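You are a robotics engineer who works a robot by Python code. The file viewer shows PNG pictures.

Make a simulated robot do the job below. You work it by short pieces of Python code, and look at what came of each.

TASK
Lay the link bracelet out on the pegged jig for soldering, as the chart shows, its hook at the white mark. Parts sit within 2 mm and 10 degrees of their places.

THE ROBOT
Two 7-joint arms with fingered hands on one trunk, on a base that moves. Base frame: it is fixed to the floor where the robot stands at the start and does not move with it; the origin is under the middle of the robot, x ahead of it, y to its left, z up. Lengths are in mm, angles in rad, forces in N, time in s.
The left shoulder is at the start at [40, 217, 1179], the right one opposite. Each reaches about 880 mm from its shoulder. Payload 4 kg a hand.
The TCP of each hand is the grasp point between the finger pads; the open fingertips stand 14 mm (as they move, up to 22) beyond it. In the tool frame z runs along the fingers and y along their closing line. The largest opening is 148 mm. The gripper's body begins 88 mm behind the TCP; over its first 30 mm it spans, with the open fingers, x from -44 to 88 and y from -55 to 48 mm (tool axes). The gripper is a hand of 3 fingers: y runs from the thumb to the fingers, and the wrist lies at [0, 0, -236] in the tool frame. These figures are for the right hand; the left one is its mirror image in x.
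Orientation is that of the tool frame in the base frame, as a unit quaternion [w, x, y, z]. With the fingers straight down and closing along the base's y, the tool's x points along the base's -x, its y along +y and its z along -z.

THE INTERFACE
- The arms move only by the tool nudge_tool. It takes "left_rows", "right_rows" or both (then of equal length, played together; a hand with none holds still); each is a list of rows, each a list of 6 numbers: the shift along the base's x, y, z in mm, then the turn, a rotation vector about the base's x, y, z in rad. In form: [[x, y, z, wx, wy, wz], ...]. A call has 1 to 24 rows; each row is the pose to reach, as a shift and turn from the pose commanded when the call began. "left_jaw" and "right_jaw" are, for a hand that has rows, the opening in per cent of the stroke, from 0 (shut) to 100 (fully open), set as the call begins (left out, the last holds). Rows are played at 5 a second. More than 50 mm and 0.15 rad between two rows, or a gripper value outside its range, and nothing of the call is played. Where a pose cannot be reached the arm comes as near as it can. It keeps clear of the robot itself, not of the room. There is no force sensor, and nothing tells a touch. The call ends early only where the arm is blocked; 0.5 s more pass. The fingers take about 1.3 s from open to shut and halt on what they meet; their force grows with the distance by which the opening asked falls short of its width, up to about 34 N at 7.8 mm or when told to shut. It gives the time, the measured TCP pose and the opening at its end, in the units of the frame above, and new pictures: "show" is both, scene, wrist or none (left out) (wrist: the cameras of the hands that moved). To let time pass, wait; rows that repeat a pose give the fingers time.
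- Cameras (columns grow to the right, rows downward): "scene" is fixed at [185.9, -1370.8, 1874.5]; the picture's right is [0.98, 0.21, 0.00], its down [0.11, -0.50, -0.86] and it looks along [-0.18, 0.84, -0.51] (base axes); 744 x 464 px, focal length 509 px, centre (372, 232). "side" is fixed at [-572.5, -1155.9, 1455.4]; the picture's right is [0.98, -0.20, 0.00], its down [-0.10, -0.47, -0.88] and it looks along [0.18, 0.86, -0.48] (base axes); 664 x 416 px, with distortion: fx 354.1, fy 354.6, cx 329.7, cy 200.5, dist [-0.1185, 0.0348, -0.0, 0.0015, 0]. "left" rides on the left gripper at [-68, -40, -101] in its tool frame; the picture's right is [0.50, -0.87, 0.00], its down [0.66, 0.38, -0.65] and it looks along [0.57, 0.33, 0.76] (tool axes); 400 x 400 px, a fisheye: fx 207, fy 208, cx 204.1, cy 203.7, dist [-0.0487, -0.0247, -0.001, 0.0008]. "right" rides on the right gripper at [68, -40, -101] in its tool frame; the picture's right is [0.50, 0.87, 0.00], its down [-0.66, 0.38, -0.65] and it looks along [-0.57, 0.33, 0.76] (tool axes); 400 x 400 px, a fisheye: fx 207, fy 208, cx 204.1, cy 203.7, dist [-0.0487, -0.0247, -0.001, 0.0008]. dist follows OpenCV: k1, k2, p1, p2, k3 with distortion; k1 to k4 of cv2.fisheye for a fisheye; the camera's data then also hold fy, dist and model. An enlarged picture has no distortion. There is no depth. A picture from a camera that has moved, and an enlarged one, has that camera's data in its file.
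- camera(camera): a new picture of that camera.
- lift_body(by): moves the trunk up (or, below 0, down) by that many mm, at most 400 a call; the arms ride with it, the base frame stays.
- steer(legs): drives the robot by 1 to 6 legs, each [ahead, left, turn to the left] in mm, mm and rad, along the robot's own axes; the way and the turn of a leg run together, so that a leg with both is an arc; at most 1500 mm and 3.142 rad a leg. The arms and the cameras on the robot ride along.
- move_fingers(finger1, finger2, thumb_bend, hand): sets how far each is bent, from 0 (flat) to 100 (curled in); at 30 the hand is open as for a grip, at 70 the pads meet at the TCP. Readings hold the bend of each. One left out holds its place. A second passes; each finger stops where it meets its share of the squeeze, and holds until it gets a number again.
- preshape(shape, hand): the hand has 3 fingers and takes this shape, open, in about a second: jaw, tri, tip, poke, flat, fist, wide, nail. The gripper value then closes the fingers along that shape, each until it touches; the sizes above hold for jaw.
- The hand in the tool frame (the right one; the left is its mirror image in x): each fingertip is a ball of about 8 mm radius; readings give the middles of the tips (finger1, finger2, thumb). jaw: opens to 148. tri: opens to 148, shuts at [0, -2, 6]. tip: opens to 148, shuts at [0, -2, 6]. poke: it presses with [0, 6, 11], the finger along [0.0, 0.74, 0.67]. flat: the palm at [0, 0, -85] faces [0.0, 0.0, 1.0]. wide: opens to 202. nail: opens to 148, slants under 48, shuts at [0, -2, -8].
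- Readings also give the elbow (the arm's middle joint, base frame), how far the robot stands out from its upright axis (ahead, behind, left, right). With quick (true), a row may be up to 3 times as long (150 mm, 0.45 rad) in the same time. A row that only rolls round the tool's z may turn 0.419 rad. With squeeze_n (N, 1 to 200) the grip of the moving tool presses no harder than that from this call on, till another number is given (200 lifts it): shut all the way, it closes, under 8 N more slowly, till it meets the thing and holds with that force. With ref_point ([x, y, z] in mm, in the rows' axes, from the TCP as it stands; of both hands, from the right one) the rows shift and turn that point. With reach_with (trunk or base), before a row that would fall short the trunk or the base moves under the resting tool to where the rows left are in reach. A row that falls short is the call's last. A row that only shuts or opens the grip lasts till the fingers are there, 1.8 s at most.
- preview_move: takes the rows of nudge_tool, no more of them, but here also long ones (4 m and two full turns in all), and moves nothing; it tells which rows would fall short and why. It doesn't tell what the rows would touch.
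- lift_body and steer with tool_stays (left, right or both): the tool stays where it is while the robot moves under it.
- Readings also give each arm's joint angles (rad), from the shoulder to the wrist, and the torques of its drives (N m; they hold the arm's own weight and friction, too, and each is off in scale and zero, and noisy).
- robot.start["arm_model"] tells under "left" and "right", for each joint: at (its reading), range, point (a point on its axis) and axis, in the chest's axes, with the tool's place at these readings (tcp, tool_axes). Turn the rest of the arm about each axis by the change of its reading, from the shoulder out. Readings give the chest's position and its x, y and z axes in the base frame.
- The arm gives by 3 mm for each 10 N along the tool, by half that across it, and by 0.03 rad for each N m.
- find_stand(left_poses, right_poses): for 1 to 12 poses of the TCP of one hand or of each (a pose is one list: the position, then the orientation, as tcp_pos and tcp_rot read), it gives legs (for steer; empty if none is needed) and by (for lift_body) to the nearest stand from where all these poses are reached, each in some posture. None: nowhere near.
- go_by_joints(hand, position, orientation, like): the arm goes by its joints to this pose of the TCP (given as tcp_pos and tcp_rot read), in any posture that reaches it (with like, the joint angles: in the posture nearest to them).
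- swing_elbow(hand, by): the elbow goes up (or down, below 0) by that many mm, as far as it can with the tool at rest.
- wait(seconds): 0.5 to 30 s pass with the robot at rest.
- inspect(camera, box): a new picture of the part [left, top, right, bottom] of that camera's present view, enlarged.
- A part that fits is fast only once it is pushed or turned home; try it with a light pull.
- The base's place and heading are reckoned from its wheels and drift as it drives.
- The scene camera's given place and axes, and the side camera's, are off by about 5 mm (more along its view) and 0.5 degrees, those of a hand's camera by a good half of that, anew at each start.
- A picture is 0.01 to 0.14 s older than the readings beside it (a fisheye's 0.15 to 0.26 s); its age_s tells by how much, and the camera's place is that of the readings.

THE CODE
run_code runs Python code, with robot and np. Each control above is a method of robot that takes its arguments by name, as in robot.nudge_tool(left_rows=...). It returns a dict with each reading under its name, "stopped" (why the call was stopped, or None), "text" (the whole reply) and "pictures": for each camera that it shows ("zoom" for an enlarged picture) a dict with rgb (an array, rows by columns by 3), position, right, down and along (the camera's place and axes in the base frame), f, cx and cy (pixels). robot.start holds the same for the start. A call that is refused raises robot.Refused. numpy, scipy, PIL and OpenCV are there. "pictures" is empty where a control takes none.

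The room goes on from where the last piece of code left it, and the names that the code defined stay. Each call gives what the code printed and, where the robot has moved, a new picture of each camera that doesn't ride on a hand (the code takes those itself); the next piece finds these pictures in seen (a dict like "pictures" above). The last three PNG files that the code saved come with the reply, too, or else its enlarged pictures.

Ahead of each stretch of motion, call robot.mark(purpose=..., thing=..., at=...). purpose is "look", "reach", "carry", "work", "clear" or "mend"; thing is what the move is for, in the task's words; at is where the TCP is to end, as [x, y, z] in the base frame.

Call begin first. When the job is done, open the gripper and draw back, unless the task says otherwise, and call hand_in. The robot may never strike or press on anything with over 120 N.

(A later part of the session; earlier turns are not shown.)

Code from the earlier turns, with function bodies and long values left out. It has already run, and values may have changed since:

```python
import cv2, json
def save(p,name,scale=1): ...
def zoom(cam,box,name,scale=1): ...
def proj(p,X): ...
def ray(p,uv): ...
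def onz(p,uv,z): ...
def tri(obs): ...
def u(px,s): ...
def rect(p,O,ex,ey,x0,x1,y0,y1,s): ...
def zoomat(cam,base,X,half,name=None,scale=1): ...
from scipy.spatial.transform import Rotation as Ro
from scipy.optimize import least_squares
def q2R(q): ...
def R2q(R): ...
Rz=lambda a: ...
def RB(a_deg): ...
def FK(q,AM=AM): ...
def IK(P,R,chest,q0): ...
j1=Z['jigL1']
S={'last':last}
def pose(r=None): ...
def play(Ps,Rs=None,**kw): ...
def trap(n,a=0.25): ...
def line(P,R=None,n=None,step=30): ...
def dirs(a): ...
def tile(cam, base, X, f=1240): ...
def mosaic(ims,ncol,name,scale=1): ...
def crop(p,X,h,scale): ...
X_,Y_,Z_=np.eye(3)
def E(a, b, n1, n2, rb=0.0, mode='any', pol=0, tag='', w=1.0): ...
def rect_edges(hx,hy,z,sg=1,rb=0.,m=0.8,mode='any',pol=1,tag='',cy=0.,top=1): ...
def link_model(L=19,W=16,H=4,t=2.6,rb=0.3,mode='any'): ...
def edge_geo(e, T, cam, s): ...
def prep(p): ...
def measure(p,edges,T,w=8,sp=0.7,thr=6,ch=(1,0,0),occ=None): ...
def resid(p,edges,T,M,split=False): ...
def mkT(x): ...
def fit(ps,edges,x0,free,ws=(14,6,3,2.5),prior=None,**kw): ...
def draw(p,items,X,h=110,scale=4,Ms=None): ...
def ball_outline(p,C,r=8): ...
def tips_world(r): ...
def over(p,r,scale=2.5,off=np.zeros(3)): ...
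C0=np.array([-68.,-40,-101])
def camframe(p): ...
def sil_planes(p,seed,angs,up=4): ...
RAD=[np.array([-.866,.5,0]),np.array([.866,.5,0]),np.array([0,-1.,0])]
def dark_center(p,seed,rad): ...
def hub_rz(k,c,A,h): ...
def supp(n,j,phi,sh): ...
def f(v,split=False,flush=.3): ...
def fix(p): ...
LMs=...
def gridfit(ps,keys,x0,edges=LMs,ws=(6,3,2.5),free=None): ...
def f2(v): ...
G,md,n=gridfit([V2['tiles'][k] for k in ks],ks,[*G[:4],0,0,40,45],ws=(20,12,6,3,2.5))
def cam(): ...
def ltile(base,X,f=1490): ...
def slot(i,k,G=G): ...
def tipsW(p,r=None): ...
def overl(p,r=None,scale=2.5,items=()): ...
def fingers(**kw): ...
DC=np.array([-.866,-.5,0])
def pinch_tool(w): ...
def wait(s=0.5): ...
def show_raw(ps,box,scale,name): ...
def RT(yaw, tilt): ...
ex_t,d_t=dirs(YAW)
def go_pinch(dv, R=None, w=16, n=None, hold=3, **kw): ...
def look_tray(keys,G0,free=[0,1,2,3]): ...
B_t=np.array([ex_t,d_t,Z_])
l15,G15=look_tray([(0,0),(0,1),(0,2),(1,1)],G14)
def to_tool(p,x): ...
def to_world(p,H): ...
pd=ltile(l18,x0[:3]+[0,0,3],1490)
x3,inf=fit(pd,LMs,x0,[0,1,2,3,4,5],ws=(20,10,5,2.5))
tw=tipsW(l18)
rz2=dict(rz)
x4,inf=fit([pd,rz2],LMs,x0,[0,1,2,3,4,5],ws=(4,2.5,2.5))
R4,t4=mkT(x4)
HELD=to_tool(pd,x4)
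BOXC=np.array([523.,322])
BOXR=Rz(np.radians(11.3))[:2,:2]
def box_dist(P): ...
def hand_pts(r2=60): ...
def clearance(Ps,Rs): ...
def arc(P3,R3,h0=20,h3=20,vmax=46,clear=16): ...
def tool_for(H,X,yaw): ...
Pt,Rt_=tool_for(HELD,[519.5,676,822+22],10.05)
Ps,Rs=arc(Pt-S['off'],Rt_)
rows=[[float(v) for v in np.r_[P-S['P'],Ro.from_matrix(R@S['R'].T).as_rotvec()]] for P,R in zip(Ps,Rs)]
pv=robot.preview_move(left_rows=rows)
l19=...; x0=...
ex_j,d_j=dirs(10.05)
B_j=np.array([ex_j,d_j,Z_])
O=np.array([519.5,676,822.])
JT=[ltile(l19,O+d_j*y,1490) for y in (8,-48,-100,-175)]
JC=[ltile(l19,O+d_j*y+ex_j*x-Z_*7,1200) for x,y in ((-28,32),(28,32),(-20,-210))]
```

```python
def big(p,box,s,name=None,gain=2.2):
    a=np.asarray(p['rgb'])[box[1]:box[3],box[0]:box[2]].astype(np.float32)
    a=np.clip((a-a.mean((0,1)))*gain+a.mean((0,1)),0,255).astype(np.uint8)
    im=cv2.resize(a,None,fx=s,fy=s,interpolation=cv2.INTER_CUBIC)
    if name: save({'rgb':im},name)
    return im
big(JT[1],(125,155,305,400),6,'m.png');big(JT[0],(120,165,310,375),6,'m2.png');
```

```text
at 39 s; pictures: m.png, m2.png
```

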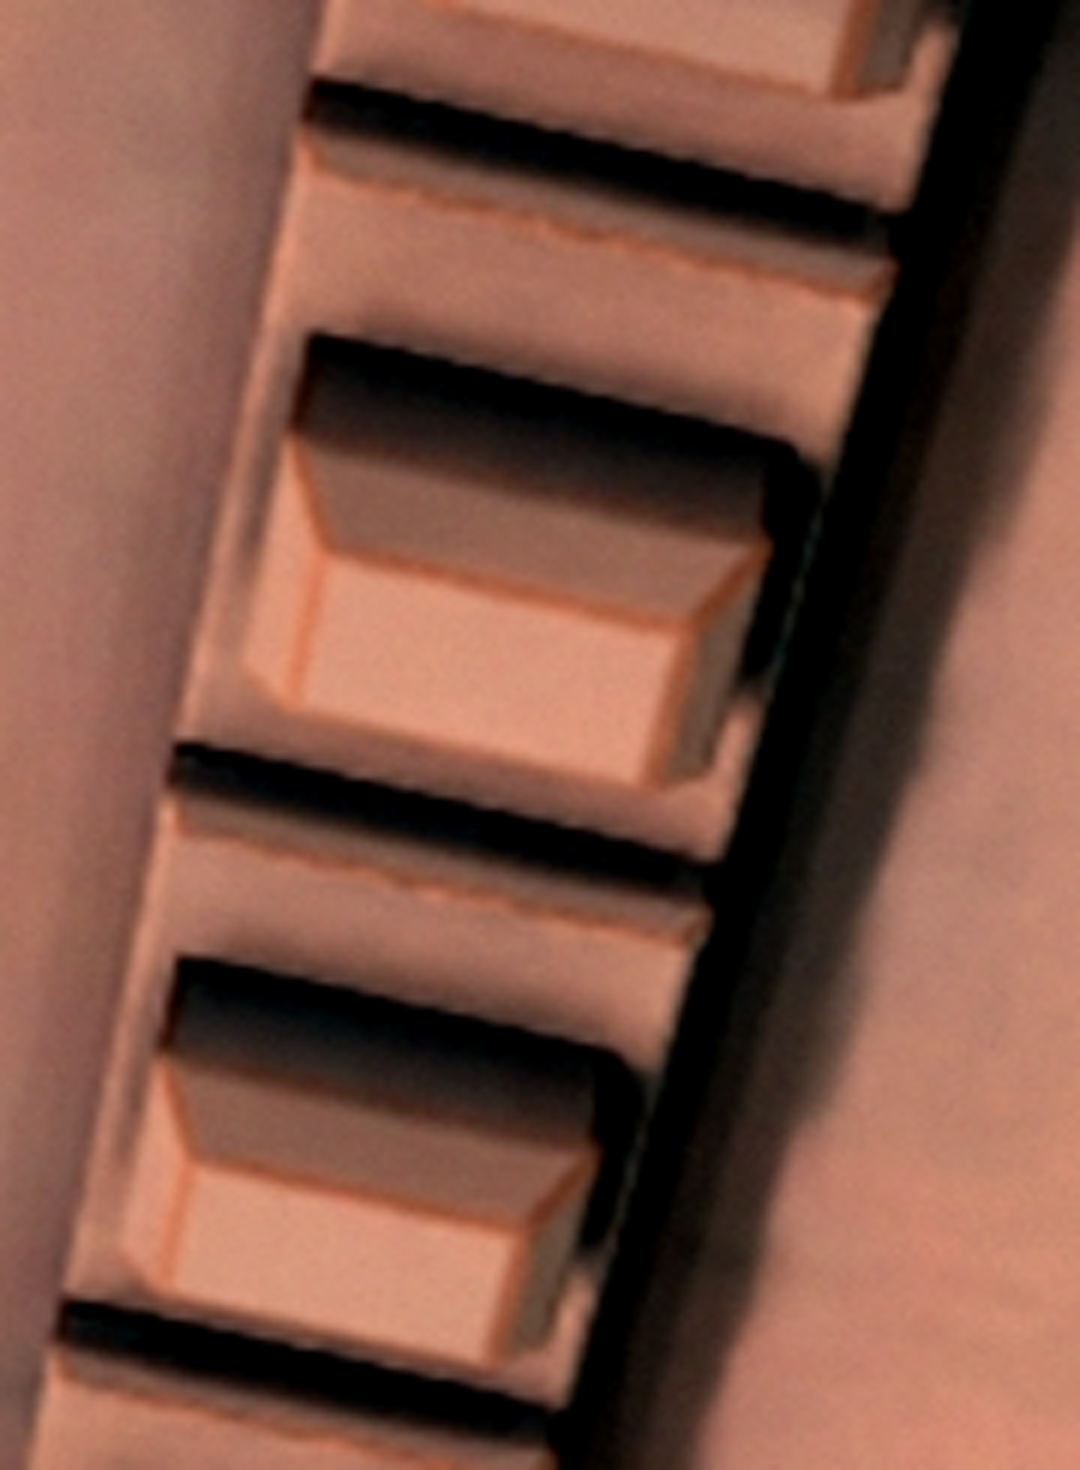

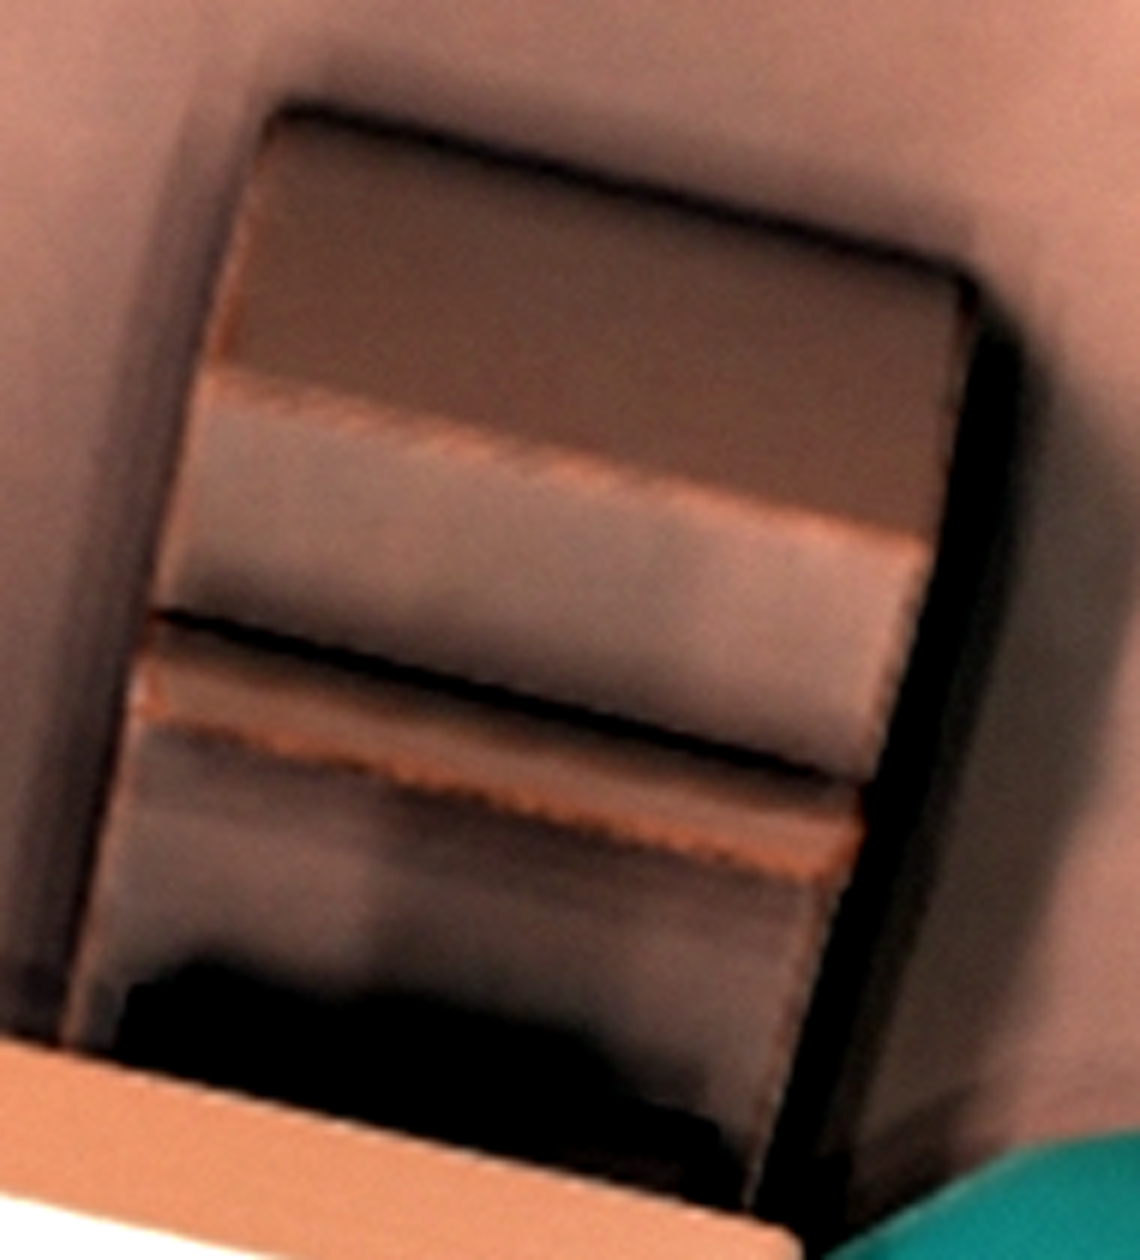

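```python
names='wr hr ye yf rb rh1 rh2 rin pl pw h1 h2 tl tw'.split();d0=dict(zip(names,[6,7,15,-221,.8,1,2,.4,3.5,5.2,2,4,2.3,4]))
def b1_(x,y): return u((x,y),6)+[125,155]
def b0_(x,y): return u((x,y),6)+[120,165]
OB=[]
def addp(p,fn,l,r):
    OB.append((p,lambda D,fn=fn:fn(D,-1),l));OB.append((p,lambda D,fn=fn:fn(D,1),r))
ribB=lambda k:(lambda D,s:[s*D['wr'],10.5-21*k+D['rb'],0]);ribS=lambda k:(lambda D,s:[s*D['wr'],10.5-21*k+D['rb'],D['rh1']]);ribT=lambda k:(lambda D,s:[s*(D['wr']-D['rin']),10.5-21*k,D['rh2']])
pegB=lambda k:(lambda D,s:[s*D['pw'],-21*k+D['pl'],0]);pegS=lambda k,n:(lambda D,s:[s*D['pw'],-21*k+n*D['pl'],D['h1']]);pegT=lambda k,n:(lambda D,s:[s*D['tw'],-21*k+n*D['tl'],D['h2']])
for fn,l,r in [(ribB(2),(317,78),(905,212)),(ribS(2),(303,130),(897,266)),(ribT(2),(312,166),(873,305)),(pegB(2),(312,331),(785,440)),(pegS(2,1),(291,428),(770,542)),(pegT(2,1),(326,548),(686,630)),(pegT(2,-1),(298,707),(652,788)),(pegS(2,-1),(243,663),(710,775)),
 (ribB(3),(175,742),(720,865)),(ribS(3),(165,795),(712,910)),(ribT(3),(176,825),(690,945)),(pegB(3),(178,955),(608,1050)),(pegS(3,1),(160,1050),(600,1152)),(pegT(3,1),(190,1160),(522,1232)),(pegT(3,-1),(168,1290),(492,1365)),(pegS(3,-1),(120,1245),(545,1345))]:
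    addp(JT[1],fn,b1_(*l),b1_(*r))
for fn,l,r in [(lambda D,s:[s*D['wr'],D['ye'],-D['hr']],(275,100),(975,272)),(lambda D,s:[s*D['wr'],D['ye'],0],(205,370),(935,545)),(ribB(0),(155,607),(872,778)),(ribS(0),(145,660),(862,828)),(ribT(0),(143,712),(835,878))]:
    addp(JT[0],fn,b0_(*l),b0_(*r))
addp(JT[0],pegB(0),u((316,727),2.2),u((524,777),2.2))
m3=lambda q:u(np.array(q)-880,2.2);m2_=lambda q:u(np.array(q)-[0,880],2.2)
for k,l,r in [(9,(1276,1411),(1381,1431)),(8,(1294,1316),(1407,1339)),(7,(1317,1207),(1437,1231)),(6,(1344,1085),(1471,1112)),(5,(1376,945),(1510,973))]: addp(JT[3],pegB(k),m3(l),m3(r))
for k,l,r in [(4,(455,1067),(617,1103)),(5,(416,1259),(564,1292)),(6,(381,1424),(519,1453))]: addp(JT[2],pegB(k),m2_(l),m2_(r))
for k,l,r in [(4,(457,990),(657,1032)),(5,(415,1193),(599,1231)),(6,(379,1365),(550,1402))]: addp(JT[2],ribB(k),m2_(l),m2_(r))
addp(JT[2],pegT(4,-1),m2_((447,1183)),m2_((566,1211)));addp(JT[2],pegT(5,-1),m2_((409,1368)),m2_((519,1393)));addp(JT[3],pegT(9,-1),m3((1280,1484)),m3((1353,1500)));addp(JT[3],pegT(7,-1),m3((1320,1293)),m3((1405,1311)))
addp(JT[3],lambda D,s:[s*D['wr'],D['yf'],0],m3((1237,1545)),m3((1353,1570)))
def f(v):
    R,t=mkT(v[:6]);D=dict(zip(names,v[6:]))
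    return np.r_[np.concatenate([proj(p,R@np.array(fn(D))+t)[0]-uv for p,fn,uv in OB]),v[4:6]/.2]
s=least_squares(f,np.r_[O,10,0,0,[d0[n] for n in names]],loss='soft_l1');JD=dict(zip(names,s.x[6:]));J=s.x[:6].copy()
sd_=np.sqrt(np.diag(np.linalg.inv(s.jac.T@s.jac)))*.6
print(J,sd_[:6]);print({n:(round(v,2),round(e,2)) for n,v,e in zip(names,s.x[6:],sd_[6:])},np.median(np.abs(s.fun)),np.abs(s.fun).max())
R,t=mkT(J);toJ=lambda X:(X-t)@R
print('mark',toJ(onz(JT[3],[m3(q) for q in[(1073,1380),(1235,1413),(1223,1492),(1067,1459)]],J[2]-JD['hr'])))
print('plate',toJ(onz(JC[0],u((355,350),1.5),J[2]-JD['hr'])),toJ(onz(JC[1],u((293,352),1.5),J[2]-JD['hr'])),toJ(onz(JT[3],m3((1048,1453)),J[2]-JD['hr'])))
print('held rel peg',toJ(to_world(l19,HELD)[:3]),to_world(l19,HELD)[3:])
```

```text
[522.81 669.36 826.76   9.96   0.07   0.04] [0.04 0.19 0.22 0.02 0.05 0.1 ]
{'wr': (np.float64(5.92), np.float64(0.02)), 'hr': (np.float64(7.76), np.float64(0.11)), 'ye': (np.float64(15.75), np.float64(0.09)), 'yf': (np.float64(-220.26), np.float64(0.36)), 'rb': (np.float64(0.85), np.float64(0.09)), 'rh1': (np.float64(1.68), np.float64(0.08)), 'rh2': (np.float64(1.9), np.float64(0.08)), 'rin': (np.float64(0.25), np.float64(0.04)), 'pl': (np.float64(3.74), np.float64(0.05)), 'pw': (np.float64(4.92), np.float64(0.02)), 'h1': (np.float64(2.82), np.float64(0.07)), 'h2': (np.float64(4.46), np.float64(0.07)), 'tl': (np.float64(2.41), np.float64(0.07)), 'tw': (np.float64(3.67), np.float64(0.03))} 0.7890645424207321 88.80512426522839
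mark [[ -25.21 -206.2    -7.54]
 [  -9.11 -206.04   -7.53]
 [  -8.85 -226.42   -7.5 ]
 [ -25.15 -226.22   -7.52]]
plate [[-27.03  40.86  -7.82]] [[27.05 40.59 -7.78]] [[ -27.14 -225.67   -7.52]]
held rel peg [-2.41  6.83 17.83] [10.1   0.26  0.17]
at 39 s; pictures: none, as the robot has not moved
```

```python
rs=s.fun[:-2].reshape(-1,2)
for i,(p,fn,uv) in enumerate(OB):
    if np.abs(rs[i]).max()>2: print(i,[k for k in range(4) if JT[k] is p],np.array(fn(JD)),rs[i])
```

```text
16 [1] [ -5.92 -51.65   0.  ] [ 1.55 -2.2 ]
17 [1] [  5.92 -51.65   0.  ] [ 0.63 -2.44]
23 [1] [  4.92 -59.26   0.  ] [ 2.06 -0.28]
46 [3] [  -4.92 -164.26    0.  ] [ 2.08 -1.27]
48 [3] [  -4.92 -143.26    0.  ] [ 2.02 -1.  ]
54 [2] [ -4.92 -80.26   0.  ] [-17.3   85.16]
55 [2] [  4.92 -80.26   0.  ] [-24.29  83.46]
56 [2] [  -4.92 -101.26    0.  ] [-15.24  72.15]
57 [2] [   4.92 -101.26    0.  ] [-20.62  70.57]
58 [2] [  -4.92 -122.26    0.  ] [-12.89  61.42]
59 [2] [   4.92 -122.26    0.  ] [-17.84  60.61]
60 [2] [ -5.92 -72.65   0.  ] [-18.87  88.81]
61 [2] [  5.92 -72.65   0.  ] [-27.36  87.96]
62 [2] [ -5.92 -93.65   0.  ] [-15.82  75.13]
63 [2] [  5.92 -93.65   0.  ] [-23.07  74.5 ]
64 [2] [  -5.92 -114.65    0.  ] [-13.29  64.7 ]
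65 [2] [   5.92 -114.65    0.  ] [-19.84  63.19]
66 [2] [ -3.67 -86.41   4.46] [-15.94  82.3 ]
67 [2] [  3.67 -86.41   4.46] [-20.75  80.32]
68 [2] [  -3.67 -107.41    4.46] [-14.03  68.24]
69 [2] [   3.67 -107.41    4.46] [-18.23  66.72]
70 [3] [  -3.67 -191.41    4.46] [-2.   -0.05]
at 39 s; pictures: none, as the robot has not moved
```

```python
OB2=[(p,(lambda D,fn=fn:np.array(fn(D))+[0,21,0]) if p is JT[2] else fn,uv) for p,fn,uv in OB]
def f(v):
    R,t=mkT(v[:6]);D=dict(zip(names,v[6:]))
    return np.r_[np.concatenate([proj(p,R@np.array(fn(D))+t)[0]-uv for p,fn,uv in OB2]),v[4:6]/.2]
s=least_squares(f,s.x,loss='soft_l1');JD=dict(zip(names,s.x[6:]));J=s.x[:6].copy()
print(J,{n:round(float(v),2) for n,v in JD.items()},np.median(np.abs(s.fun)),np.abs(s.fun).max())
def jig_model(D,hidden=()):
    o=[];hr=D['hr']
    for k in range(10):
        if k not in hidden and (k-1) not in hidden: o.append(E([-5,10.5-21*k+D['rb'],0],[5,10.5-21*k+D['rb'],0],Z_,-Y_,0,'any',1,'rib'))
        if k not in hidden: o.append(E([-4.2,-21*k+D['pl'],0],[4.2,-21*k+D['pl'],0],Z_,-Y_,0,'any',1,'peg'))
    for sg in(-1,1):
        for y0 in range(-215,35,25):
            o.append(E([sg*D['bw'],y0,-hr],[sg*D['bw'],y0+25,-hr],Z_,X_*sg,1.0,'sil',1,'side',w=.6))
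    o.append(E([-24,D['by'],-hr-D['bh']],[24,D['by'],-hr-D['bh']],Y_,-Z_,0,'any',1,'foot',w=.5))
    x0,x1,y0,y1=D['mx0'],D['mx1'],D['my0'],D['my1']
    for a,b,n in(([x0+1,y1],[x1-1,y1],Y_),([x0+1,y0],[x1-1,y0],-Y_),([x0,y0+1],[x0,y1-1],-X_),([x1,y0+1],[x1,y1-1],X_)):
        e=E([*a,-hr],[*b,-hr],Z_,n,0,'any',1,'mark');e['ch']=(0,.5,.5);o.append(e)
    return o
def seg_ray_dist(c,Q,a,b):
    # distance of the sight lines c->Q from the segment a-b (sampled)
    pts=a+(b-a)*np.linspace(0,1,7)[:,None];v=Q-c;L=np.linalg.norm(v,axis=1);v=v/L[:,None]
    w=pts-c;t=np.clip(v@w.T,0,L[:,None]);return np.sqrt(np.maximum((w**2).sum(1)[None]-2*t*(v@w.T)+t*t,0)).min(1)
def make_occ(p,held=None,size=(10,12)):
    tips=np.array(S['last']['left_fingertips']);caps=[]
    for j in range(3):
        r=tips[j]@RAD[j];t=tips[j]+RAD[j]*1.5
        h=RAD[j]*(r+(16 if j==0 else 10 if j==2 else 6))-Z_*13;m=RAD[j]*(50+r*.35)-Z_*42;bse=RAD[j]*38-Z_*85
        caps+=[(t,h,12.5),(h,m,14),(m,bse,15)]
    caps.append((-Z_*100,-Z_*130,46));caps=[(p['tcp']+p['Rt']@a,p['tcp']+p['Rt']@b,r) for a,b,r in caps]
    def occ(c,Q):
        hid=np.zeros(len(Q),bool)
        for a,b,r in caps: hid|=seg_ray_dist(c,Q,a,b)<r
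        if held is not None:
            R,t=mkT(held);cl=(c-t)@R;ql=(Q-t)@R
            for z in size[2:] or (0,2,4):
                k=(z-cl[2])/(ql[:,2]-cl[2]);X=cl+(ql-cl)*k[:,None];hid|=(np.abs(X[:,0])<size[0])&(np.abs(X[:,1])<size[1])
        return hid
    return occ
def jig_tiles(l,J,yc):
    R,t=mkT(J);T=[]
    for x,y,f_ in [(-24,yc+32,1100),(24,yc+32,1100),(0,yc+15,1300),(0,yc-32,1300),(-20,yc-70,1200),(20,yc-70,1200),(-8,yc-125,1400),(-12,-212,1450)]:
        if y<-235 or y>50: continue
        T.append(ltile(l,t+R@np.array([x,y,-4.]),f_))
    return T
JD.update(bw=27.3,by=41.,bh=11.,mx0=-25.1,mx1=-9.,my0=-226.2,my1=-206.1)
TJ=jig_tiles(l19,J,0);occ=make_occ(l19,to_world(l19,HELD))
def calib(ps,J,D,keys,ws,occ):
    D=dict(D);J=J.copy()
    for w in ws:
        Ms=[measure(p,jig_model(D),mkT(J),w,sp=1.2,thr=4,occ=occ) for p in ps]
        def f(v):
            DD=dict(D,**dict(zip(keys,v[6:])));ed=jig_model(DD)
            return np.r_[np.concatenate([resid(p,ed,mkT(v[:6]),M) for p,M in zip(ps,Ms)]),v[4:6]/.05,(v[6:]-v0)/1.]
        v0=np.array([D[k] for k in keys]);s=least_squares(f,np.r_[J,v0],loss='cauchy',f_scale=max(.5,w/6));J=s.x[:6];D.update(zip(keys,s.x[6:]))
    return J,D,s,Ms
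J2,JD2,s,Ms=calib(TJ,J,JD,['bw','by','mx0','mx1','my0','my1','rb'],(12,5,2.5),occ)
print(J2,{n:round(float(v),2) for n,v in JD2.items()},len(s.fun),np.median(np.abs(s.fun)))
ed=jig_model(JD2)
for p,M in zip(TJ,Ms): print([(ed[i]['tag'],round(float(ed[i]['a'][1])),len(v),round(float(np.median(v)),2)) for i,v in resid(p,ed,mkT(J2),M,True).items()])
```

```text
[522.64 670.22 827.87   9.93   0.21   0.07] {'wr': 5.88, 'hr': 7.66, 'ye': 15.65, 'yf': -219.7, 'rb': 0.68, 'rh1': 1.36, 'rh2': 1.75, 'rin': 0.26, 'pl': 3.77, 'pw': 4.9, 'h1': 2.53, 'h2': 4.27, 'tl': 2.53, 'tw': 3.67} 0.4366439353098599 2.7473658284761484
[522.64 670.07 827.46   9.95   0.12  -0.01] {'wr': 5.88, 'hr': 7.66, 'ye': 15.65, 'yf': -219.7, 'rb': 0.57, 'rh1': 1.36, 'rh2': 1.75, 'rin': 0.26, 'pl': 3.77, 'pw': 4.9, 'h1': 2.53, 'h2': 4.27, 'tl': 2.53, 'tw': 3.67, 'bw': 27.28, 'by': 40.38, 'bh': 11.0, 'mx0': -25.1, 'mx1': -9.0, 'my0': -226.2, 'my1': -206.1} 533 0.06719367233526274
[('side', -15, 4, 0.16), ('side', 10, 20, 0.14), ('foot', 40, 15, 0.02)]
[('side', -15, 7, 0.1), ('side', 10, 20, 0.14), ('foot', 40, 22, -0.02)]
[('rib', 11, 8, 0.15), ('side', -15, 1, 0.75)]
[('rib', -31, 8, -0.08), ('peg', -38, 7, 0.02), ('rib', -52, 8, -0.12), ('peg', -59, 7, -0.05), ('rib', -73, 3, -0.22), ('side', -65, 4, 0.06), ('side', -90, 7, -0.04), ('side', -65, 7, -0.08)]
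[('rib', -31, 8, -0.07), ('peg', -38, 7, -0.01), ('rib', -52, 8, -0.06), ('peg', -59, 7, 0.04), ('rib', -73, 8, -0.04), ('peg', -80, 7, -0.0), ('rib', -94, 8, 0.05), ('peg', -101, 7, 0.01), ('rib', -115, 7, 1.79), ('peg', -122, 1, -0.0), ('side', -165, 12, 0.05), ('side', -140, 20, 0.01), ('side', -115, 20, 0.0), ('side', -90, 20, -0.04), ('side', -65, 10, -0.04)]
[('rib', -31, 8, 0.0), ('peg', -38, 7, 0.06), ('rib', -52, 8, -0.04), ('peg', -59, 7, -0.02), ('rib', -73, 8, -0.05), ('peg', -80, 7, -0.08), ('rib', -94, 8, -0.05), ('peg', -101, 7, -0.1), ('rib', -115, 7, 1.75), ('peg', -122, 1, -0.08), ('side', -115, 12, -0.11), ('side', -90, 20, -0.08), ('side', -65, 7, -0.09)]
[('peg', -59, 1, 0.1), ('rib', -73, 8, -0.04), ('peg', -80, 7, 0.03), ('rib', -94, 8, 0.08), ('peg', -101, 7, 0.03), ('rib', -115, 7, 1.92), ('peg', -122, 1, 0.11), ('side', -165, 15, -0.04), ('side', -140, 20, -0.05), ('side', -115, 20, -0.09), ('side', -90, 7, -0.06)]
[('rib', -115, 3, 1.83), ('peg', -122, 1, -0.35), ('side', -165, 14, 0.02)]
at 39 s; pictures: 251_zoom.png, 252_zoom.png, 253_zoom.png
```

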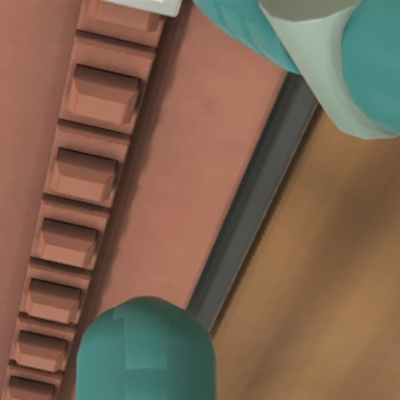

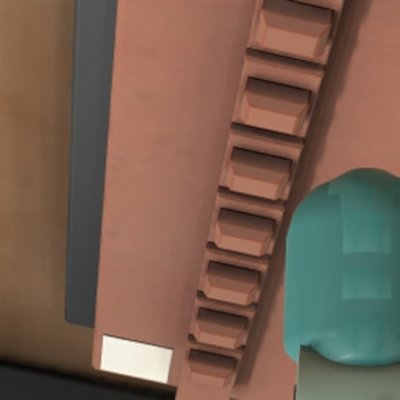

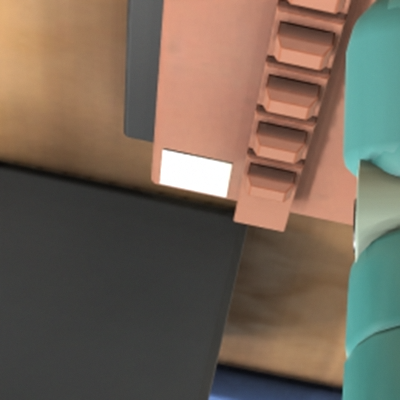

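```python
def make_occ(p,held=None,size=(10,12)):
    tips=np.array(S['last']['left_fingertips']);caps=[]
    for j in range(3):
        r=tips[j]@RAD[j];t=tips[j]+RAD[j]*1.5
        h=RAD[j]*(r+(16 if j==0 else 10 if j==2 else 6))-Z_*13;m=RAD[j]*(50+r*.35)-Z_*42;bse=RAD[j]*38-Z_*85
        caps+=[(t,h,12),(h,m,13 if j!=1 else 11),(m,bse,15 if j!=1 else 12)]
    caps=[(p['tcp']+p['Rt']@a,p['tcp']+p['Rt']@b,r) for a,b,r in caps]
    def occ(c,Q):
        v=Q-c;hid=(v@p['down'])>np.tan(np.radians(24.5))*(v@p['along'])
        for a,b,r in caps: hid|=seg_ray_dist(c,Q,a,b)<r
        if held is not None:
            R,t=mkT(held);cl=(c-t)@R;ql=(Q-t)@R
            for z in size[2:] or (0,2,4):
                k=(z-cl[2])/(ql[:,2]-cl[2]);X=cl+(ql-cl)*k[:,None];hid|=(np.abs(X[:,0])<size[0])&(np.abs(X[:,1])<size[1])
        return hid
    return occ
occ=make_occ(l19,to_world(l19,HELD))
J2,JD2,s,Ms=calib(TJ,J2,JD2,['bw','by','mx0','mx1','my0','my1','rb'],(8,4,2.5),occ)
print(J2,{n:round(float(v),2) for n,v in JD2.items()},len(s.fun),np.median(np.abs(s.fun)))
JD=JD2;J=J2.copy();PLACED=[]
def jig_edges(l,J):
    R,t=mkT(J);c=(l['position']-t)@R;o=[]
    for e in jig_model(JD,PLACED):
        el=np.degrees(np.arctan2(c[2],c[1]-e['a'][1]))
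        if e['tag']=='rib' and not 33<el<75: continue
        if e['tag']=='peg' and not 22<el<78: continue
        o.append(e)
    return o
def look_jig(yc,held=None,size=(10,12),l=None):
    l=l or cam();hw=to_world(l,held) if held is not None else None;occ=make_occ(l,hw,size);R,t=mkT(J)
    ed=jig_edges(l,J)
    co=[ltile(l,t+R@np.array([0,yc+y,-4.]),f_) for y,f_ in((15,420),(-60,600))]
    x,inf=fit(co,ed,J,[0,1,2],ws=(10,5,3),prior=[2,2,2,.2,.2,.2],sp=2.,thr=4,occ=occ)
    T=jig_tiles(l,x,yc);x[3:]=J[3:]
    x,inf=fit(T,ed,x,[0,1,2,3,4,5],ws=(7,4,2.5),prior=[9,9,9,.3,.15,.15],sp=1.2,thr=4,occ=occ)
    print('jig',x,inf['n'],round(inf['med'],2));return l,x
def relJ(x,Jx,y0=0):
    R,t=mkT(Jx);Rx,tx=mkT(x);return np.r_[(tx-t)@R-[0,y0,0],Ro.from_matrix(R.T@Rx).as_euler('ZXY',degrees=True)]
def fit_held(l,H,edges,free=[0,1,3],zc=3,prior=None,ws=(12,5,2.5),**kw):
    x0=to_world(l,H);p=ltile(l,x0[:3]+[0,0,zc],1490);x,inf=fit(p,edges,x0,free,ws=ws,prior=prior,**kw)
    print('held moved',(x-x0)[:3]@B_j.T,(x-x0)[3:],inf['n'],round(inf['med'],2));return p,x,inf
LMh=[e for e in link_model()]
for e in LMh:
    if e['tag'] in('oL','oR','iL','iR','iF'): e['w']=.4
def move_part(H,dv,drot=(0,0,0),Jx=None,n=None,hold=3,step=6,**kw):
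    # shift the held part by dv (jig axes) and turn it about itself (deg: yaw, pitch, roll)
    Rj=mkT(J if Jx is None else Jx)[0];w=Rj@np.radians([drot[1],drot[2],drot[0]]);R=Ro.from_rotvec(w).as_matrix()@S['R']
    P=S['P']+S['R']@H[1]+Rj@np.array(dv,float)-R@H[1]
    Ps,Rs=line(P,R,n,step=step);return play(Ps+Ps[-1:]*hold,Rs+Rs[-1:]*hold,**kw)
l,Jx=look_jig(0,HELD);p,x,inf=fit_held(l,HELD,LMh,[0,1,3,4]);rel=relJ(to_world(l,HELD),Jx);print('rel',rel,relJ(x,Jx))
robot.mark(purpose='carry',thing='first link onto the far peg',at=[float(v) for v in l['tcp']-rel[:3]@B_j])
r=move_part(HELD,np.array([0,0,6])-rel[:3],-rel[3:],Jx)
l,Jx=look_jig(0,HELD);p,x,inf=fit_held(l,HELD,LMh,[0,1,3,4]);rel=relJ(to_world(l,HELD),Jx);print('rel',rel,relJ(x,Jx))
def target_link(Jx,k,z=0): R,t=mkT(Jx);return R,t+R@np.array([0,-21*k,z])
save({'rgb':overl(p,scale=2.2,items=[(LMs,target_link(Jx,0,rel[2]),(0,255,0)),(jig_edges(l,Jx),mkT(Jx),(0,0,255))])},'m.png')
```

```text
[522.64 670.07 827.45   9.95   0.11  -0.01] {'wr': 5.88, 'hr': 7.66, 'ye': 15.65, 'yf': -219.7, 'rb': 0.55, 'rh1': 1.36, 'rh2': 1.75, 'rin': 0.26, 'pl': 3.77, 'pw': 4.9, 'h1': 2.53, 'h2': 4.27, 'tl': 2.53, 'tw': 3.67, 'bw': 27.28, 'by': 40.36, 'bh': 11.0, 'mx0': -25.03, 'mx1': -8.98, 'my0': -227.0, 'my1': -206.57} 841 0.08487242877533015
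jig [522.63 670.08 827.46   9.95   0.12   0.01] 753 0.1
held moved [0.22 0.42 0.  ] [-0.3   0.58  0.  ] 111 0.34
rel [-2.35  6.1  17.13  0.15  0.14  0.17] [-2.14  6.52 17.13 -0.14  0.72  0.17]
t 40.1 stopped None tcp [528.2 662.7 845. ] err [-2.04 -1.05  1.16] rot err deg [-0.    0.36 -0.29]
jig [522.2  670.93 828.41   9.87   0.09  -0.01] 723 0.15
held moved [0.26 0.4  0.  ] [-0.5   0.45  0.  ] 112 0.35
rel [-0.61 -0.48  5.89 -0.29 -0.35  0.26] [-0.35 -0.08  5.88 -0.79  0.11  0.26]
at 40 s; pictures: scene, side, m.png
```

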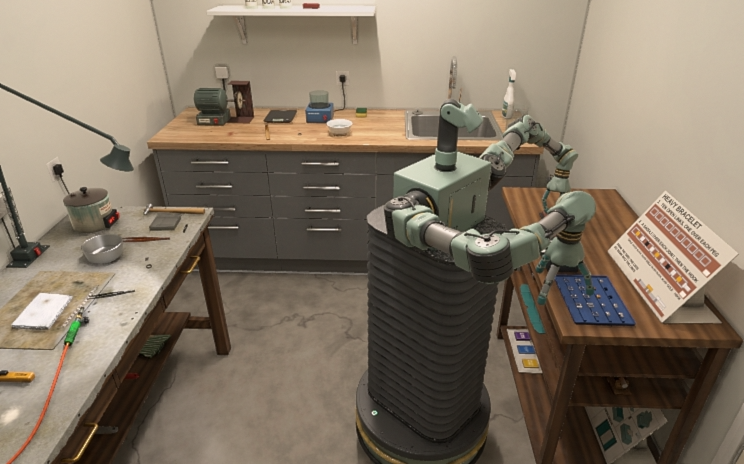

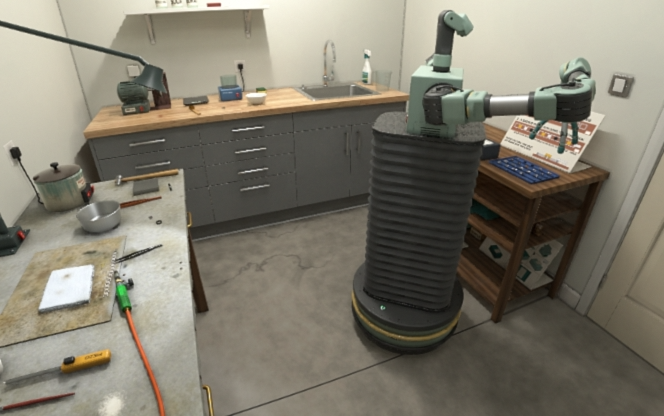

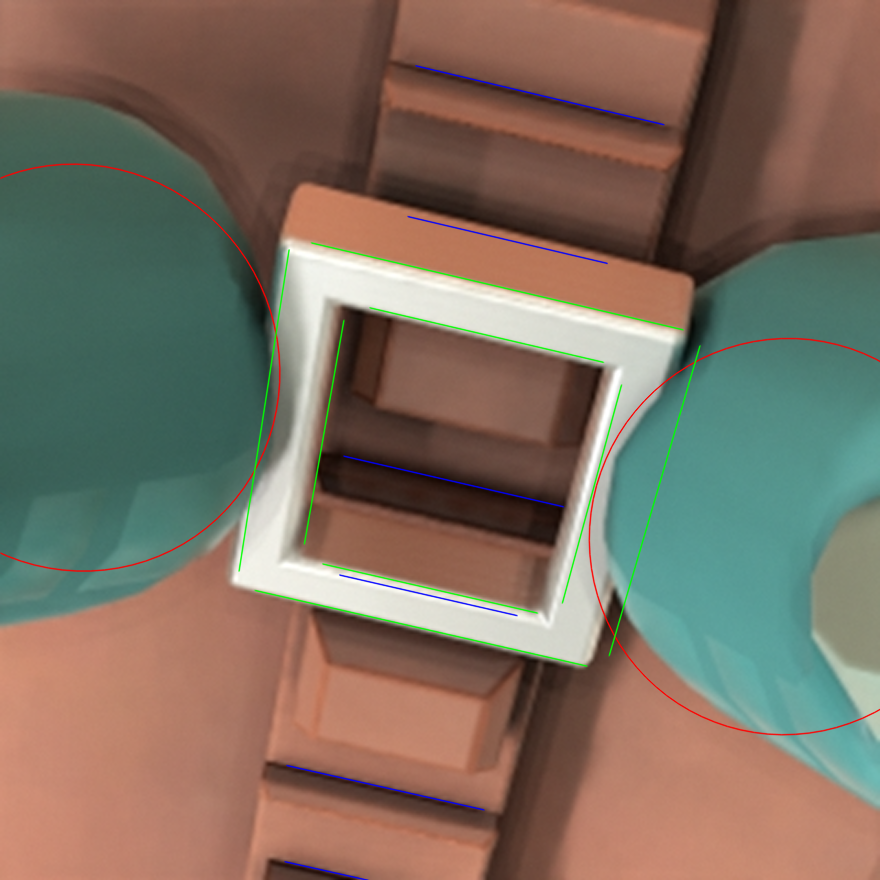

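```python
HELD=to_tool(p,x);rel=relJ(x,Jx)
r=move_part(HELD,np.array([0.05,0.15,0.3])-rel[:3],[0.6,0,0],Jx,n=4)
l,Jx=look_jig(0,HELD);p,x,inf=fit_held(l,HELD,LMh,[0,1,3,4]);rel=relJ(to_world(l,HELD),Jx);print('rel',rel,relJ(x,Jx));print(r['left_fingertips'])
save({'rgb':overl(p,scale=2.2,items=[(LMs,target_link(Jx,0,0),(0,255,0)),(jig_edges(l,Jx),mkT(Jx),(0,0,255))])},'m.png')
```

```text
t 41.6 stopped None tcp [528.5 664.2 839.2] err [-2.18  0.08  0.94] rot err deg [ 0.01  0.06 -0.34]
jig [521.2  670.93 828.77   9.92   0.16  -0.05] 706 0.1
held moved [ 0.01 -0.14  0.  ] [ 0.38 -0.15  0.  ] 112 0.32
rel [-0.1   0.76  0.45 -0.29  0.15 -0.19] [-0.09  0.63  0.46  0.09  0.   -0.19]
[[-19.3, 7.9, 8.3], [51.1, 29.2, 6.2], [0.3, -13.7, 6.0]]
at 42 s; pictures: scene, side, m.png
```

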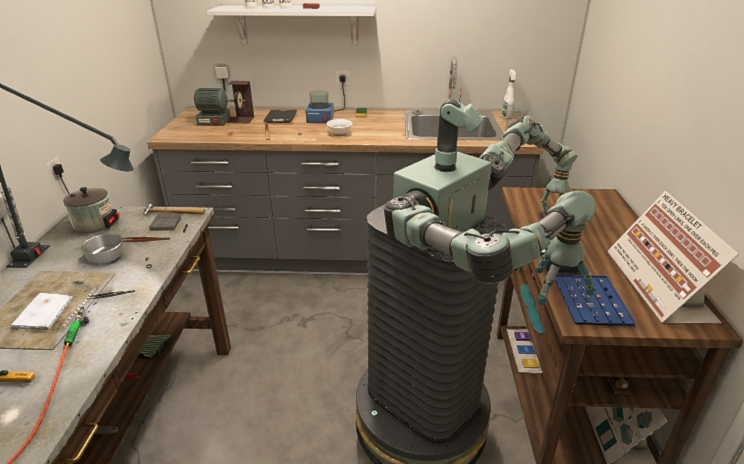

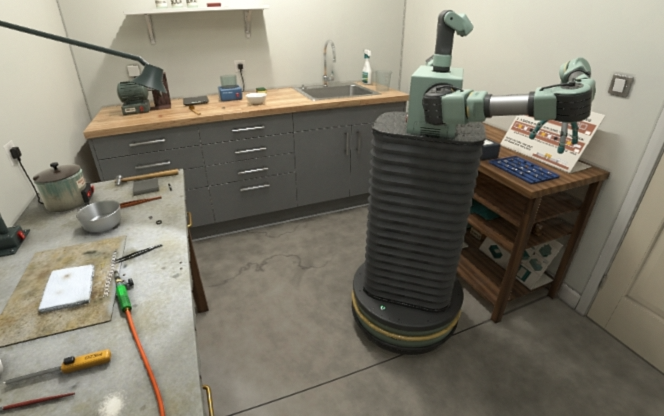

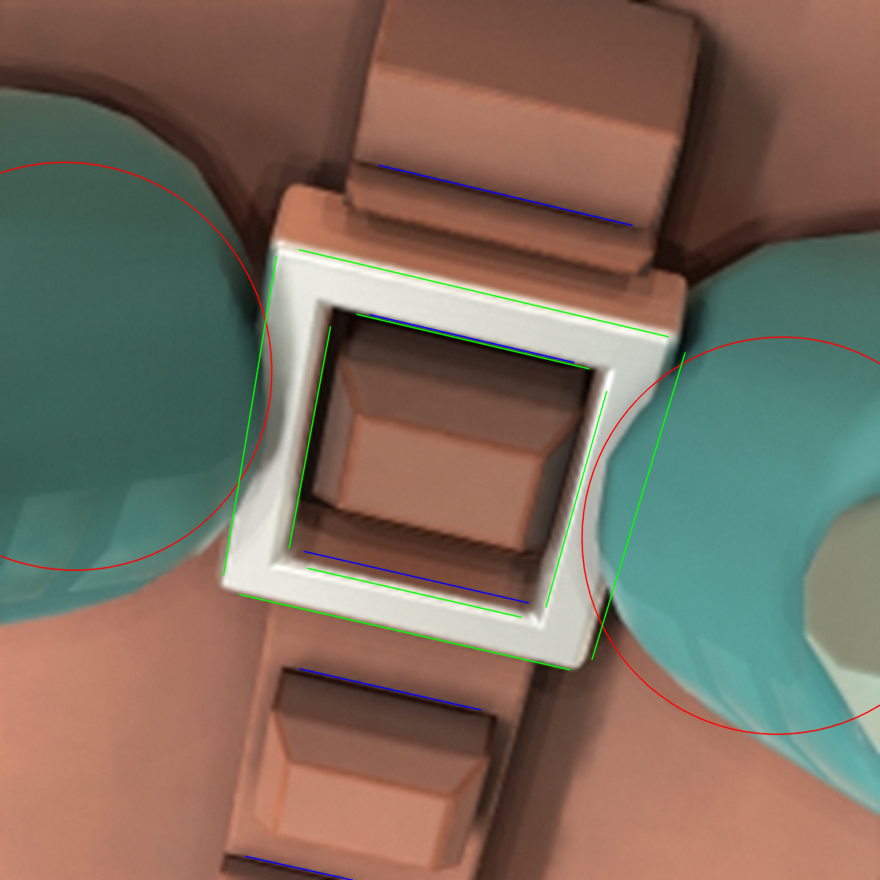

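```python
robot.mark(purpose='clear',thing='first link',at=[float(v) for v in l['tcp']+[0,0,15]])
fingers(finger1=62.4,thumb_bend=62.4)
PLACED=[0]
l,Jx=look_jig(0,None)
def fit_placed(l,Jx,k,free=[0,1,3],show=None):
    R,t=target_link(Jx,k);p=ltile(l,t+[0,0,3],1490);x,inf=fit(p,LMs,np.r_[t,Jx[3:]],free,ws=(14,6,2.5),occ=make_occ(l))
    rel=relJ(x,Jx,-21*k);print('link',k,rel,inf['n'],round(inf['med'],2));return p,x,rel
p,x,rel=fit_placed(l,Jx,0);fit_placed(l,Jx,0,[0,1,3,4])
save({'rgb':overl(p,scale=2.2,items=[(LMs,target_link(Jx,0,0),(0,255,0))])},'m.png')
```

```text
t 43.0 None bend [61.0, 42.0, 63.0] tips [[-21.0, 12.1, 8.2], [0.1, -20.0, 5.0]] dist 38.55
jig [521.19 671.04 828.71   9.91   0.16  -0.05] 714 0.1
link 0 [-0.12  0.03  0.    2.47  0.    0.01] 112 0.54
link 0 [-0.21  0.05  0.    3.17 -0.22  0.01] 114 0.33
at 43 s; pictures: scene, side, m.png
```

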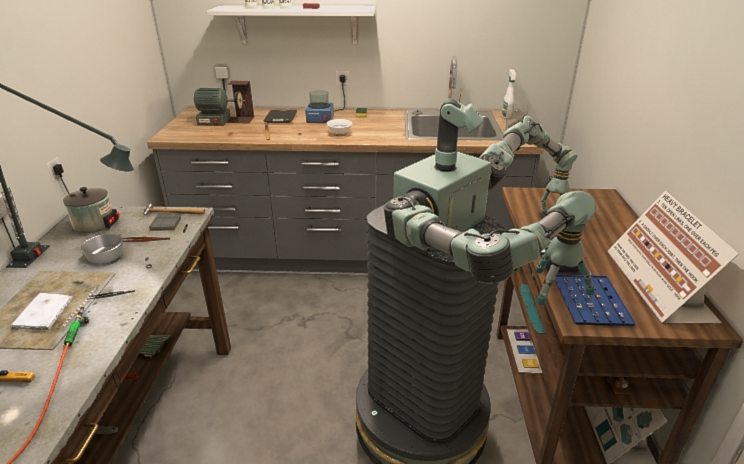

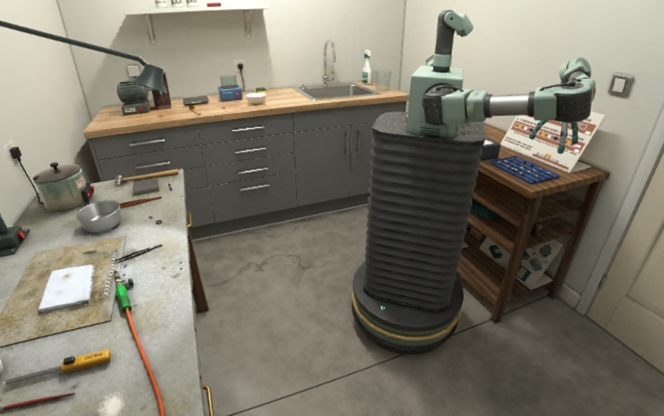

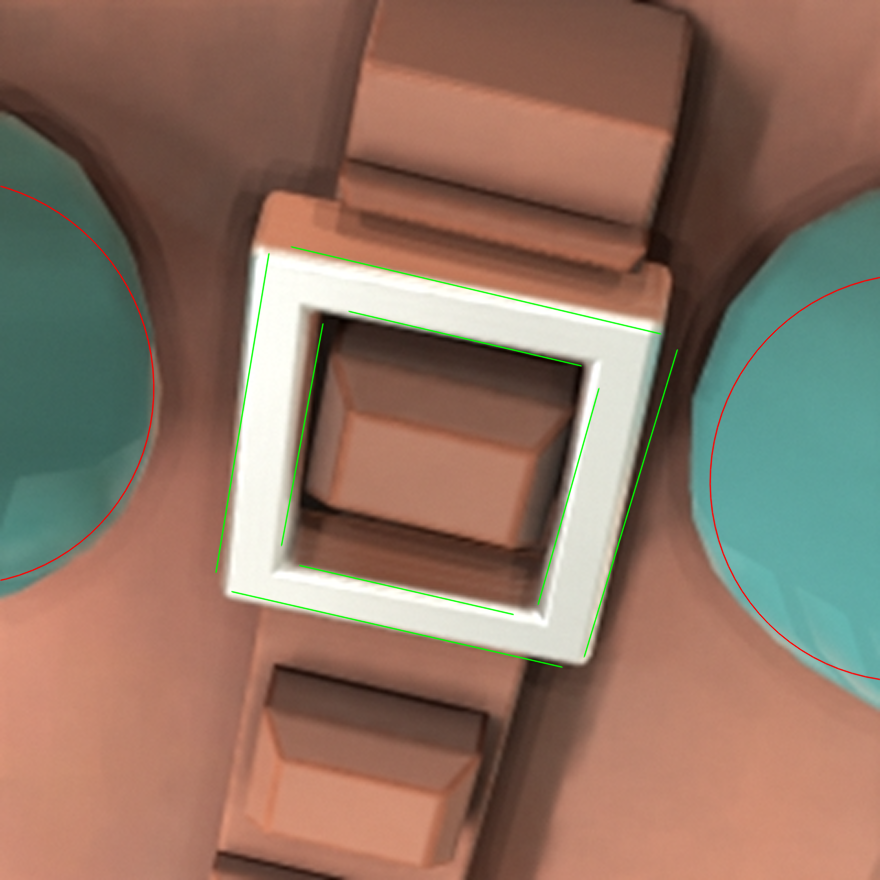

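```python
# where the jig and the tray are in the frame of the commands
S['joff']=(S['P']-l['tcp'])+(Jx[:3]-J[:3])      # command = model place + joff
S['toff']=np.array([574.46,8.0,819.78])-l15['tcp']+(G15-G)[:3]
print(S['joff'],S['toff'])
G[6:8]=[40,45];G[4:6]=0;G[3]=10.05
LEFT=[(i,k) for i in(0,1) for k in range(5) if (i,k)!=(0,0)]
def goto_slot(key,h,w=16,tilt=10,thing='link',dy=0,**kw):
    R=RT(10.05,tilt);P=slot(*key)+d_t*dy+Z_*h+S['toff']-R@pinch_tool(w)
    robot.mark(purpose='reach',thing=thing,at=[float(v) for v in P-Z_*(h-3)])
    Ps,Rs=arc(P,R,h0=40,h3=20)
    return play(Ps+Ps[-1:]*2,Rs+Rs[-1:]*2,**kw)
def tray_keys(key):
    ks=[k for k in LEFT if abs(k[0]-key[0])<=1 and -1<=k[1]-key[1]<=2];return ks
def look_tray(keys,G0=None,l=None):
    l=l or cam();G0=(G if G0 is None else G0).copy();T=[ltile(l,slot(*k,G0)+[0,0,4],1300) for k in keys];occ=make_occ(l)
    def Tk(x,k):
        R,t=mkT(x[:6]);return R,t+R@np.array([k[0]*40,k[1]*45,0])
    x=G0[:6].copy()
    for w,free in((36,[0,1]),(18,[0,1,2]),(8,[0,1,2,3]),(4,[0,1,2,3,4,5]),(2.5,[0,1,2,3,4,5])):
        Ms=[measure(p,LMs,Tk(x,k),w,occ=occ) for p,k in zip(T,keys)]
        def f(v):
            y=x.copy();y[free]=v;return np.concatenate([resid(p,LMs,Tk(y,k),M) for p,k,M in zip(T,keys,Ms)]+[(y-G0[:6])/[3,3,1.5,.2,.04,.04]])
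        s=least_squares(f,x[free],loss='soft_l1' if w>5 else 'cauchy',f_scale=max(.5,w/6));x[free]=s.x
    print('tray',x,round(float(np.median(np.abs(s.fun))),2),len(s.fun));return l,np.r_[x,40,45]
r=goto_slot((0,1),15,thing='second link',squeeze_n=200);print(r['left_bend'],r['left_fingertips'])
l,Gx=look_tray(tray_keys((0,1)));tw=tipsW(l)
print('tips rel',(tw-slot(0,1,Gx))@B_t.T,'pinch rel',(l['tcp']+l['Rt']@pinch_tool(16)-slot(0,1,Gx))@B_t.T)
pz=ltile(l,slot(0,1,Gx)+[0,0,8],640);save({'rgb':overl(pz,scale=2)},'m.png')
```

```text
[ 2.52  0.9  -0.79] [ 1.86  0.1  -1.04]
arc len 662 rows 19 step 43 up 100 110 clear 17 top 914
t 47.3 stopped None tcp [564.3  52.1 834.4] err [-1.44 -0.58  2.32] rot err deg [0.07 0.37 0.29]
[62.0, 42.0, 61.0] [[-19.9, 10.8, 5.9], [51.1, 29.2, 6.2], [0.2, -22.6, 5.8]]
tray [569.28  16.27 810.44  10.02  -0.1   -0.12] 0.29 623
tips rel [[-20.2    2.11  14.84]
 [  0.1  -68.29  26.75]
 [ 18.76   1.34  14.99]] pinch rel [-0.83 -0.78 14.98]
at 47 s; pictures: scene, side, m.png
```

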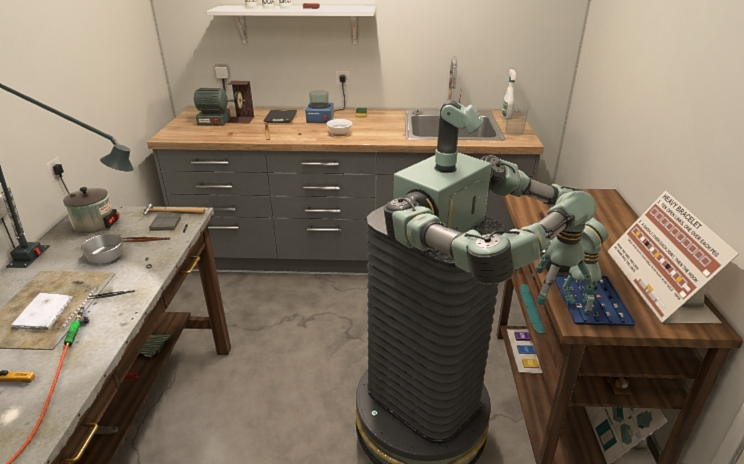

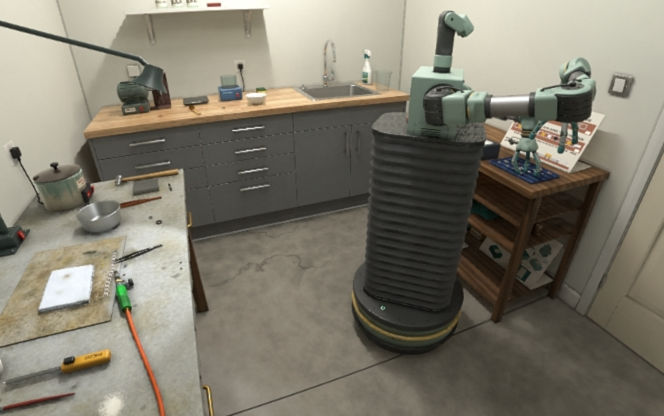

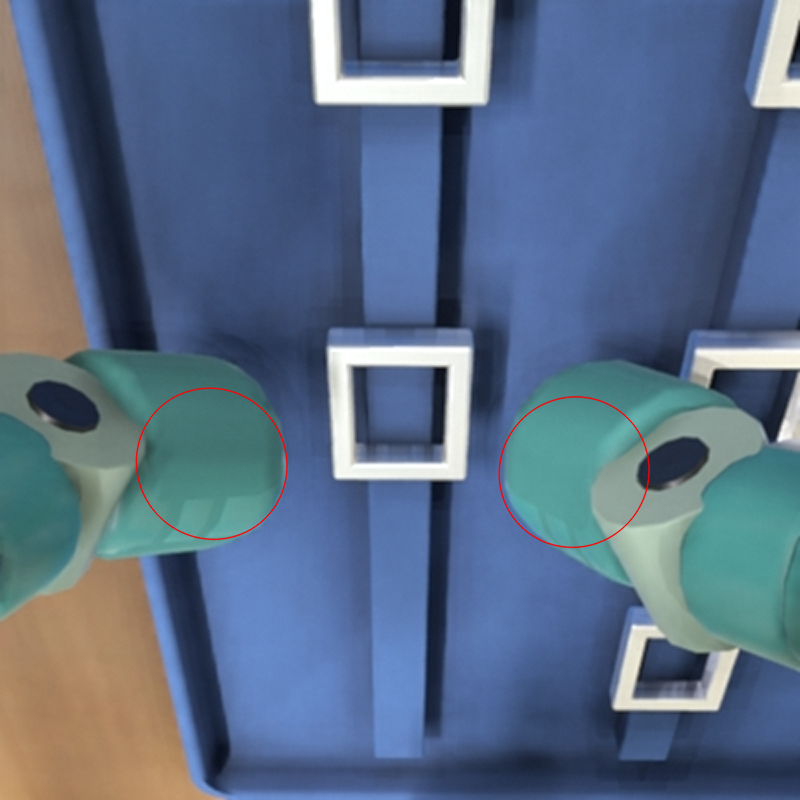

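```python
rel=(l['tcp']+l['Rt']@pinch_tool(16)-slot(0,1,Gx))@B_t.T
r=go_pinch((np.array([0,0,2.7])-rel)@B_t,n=4,hold=2)
l,Gx=look_tray(tray_keys((0,1)),Gx);rel=(l['tcp']+l['Rt']@pinch_tool(16)-slot(0,1,Gx))@B_t.T;print('pinch rel',rel)
fingers(finger1=65.0,thumb_bend=65.0)
l=cam();pb=ltile(l,slot(0,1,Gx)+[0,0,3],1200)
x,inf=fit(pb,LMh,[*slot(0,1,Gx),10],[0,1,3],ws=(20,10,5,2.5));print((x[:3]-slot(0,1,Gx))@B_t.T,x[3:],inf['n'],inf['med'])
save({'rgb':overl(pb,scale=2.2)},'m.png')
```

```text
t 48.6 stopped None tcp [564.5  53.4 821.5] err [-1.91 -0.19  1.7 ] rot err deg [0.03 0.27 0.3 ]
tray [571.31  16.57 810.71  10.11  -0.02  -0.3 ] 0.27 596
pinch rel [0.27 0.09 3.14]
t 50.0 None bend [66.0, 42.0, 65.0] tips [[-13.9, 8.1, 6.3], [0.5, -18.4, 6.6]] dist 30.16
[ 0.68 -0.9   0.  ] [15.33  0.    0.  ] 108 0.4128112392122887
at 50 s; pictures: scene, side, m.png
```

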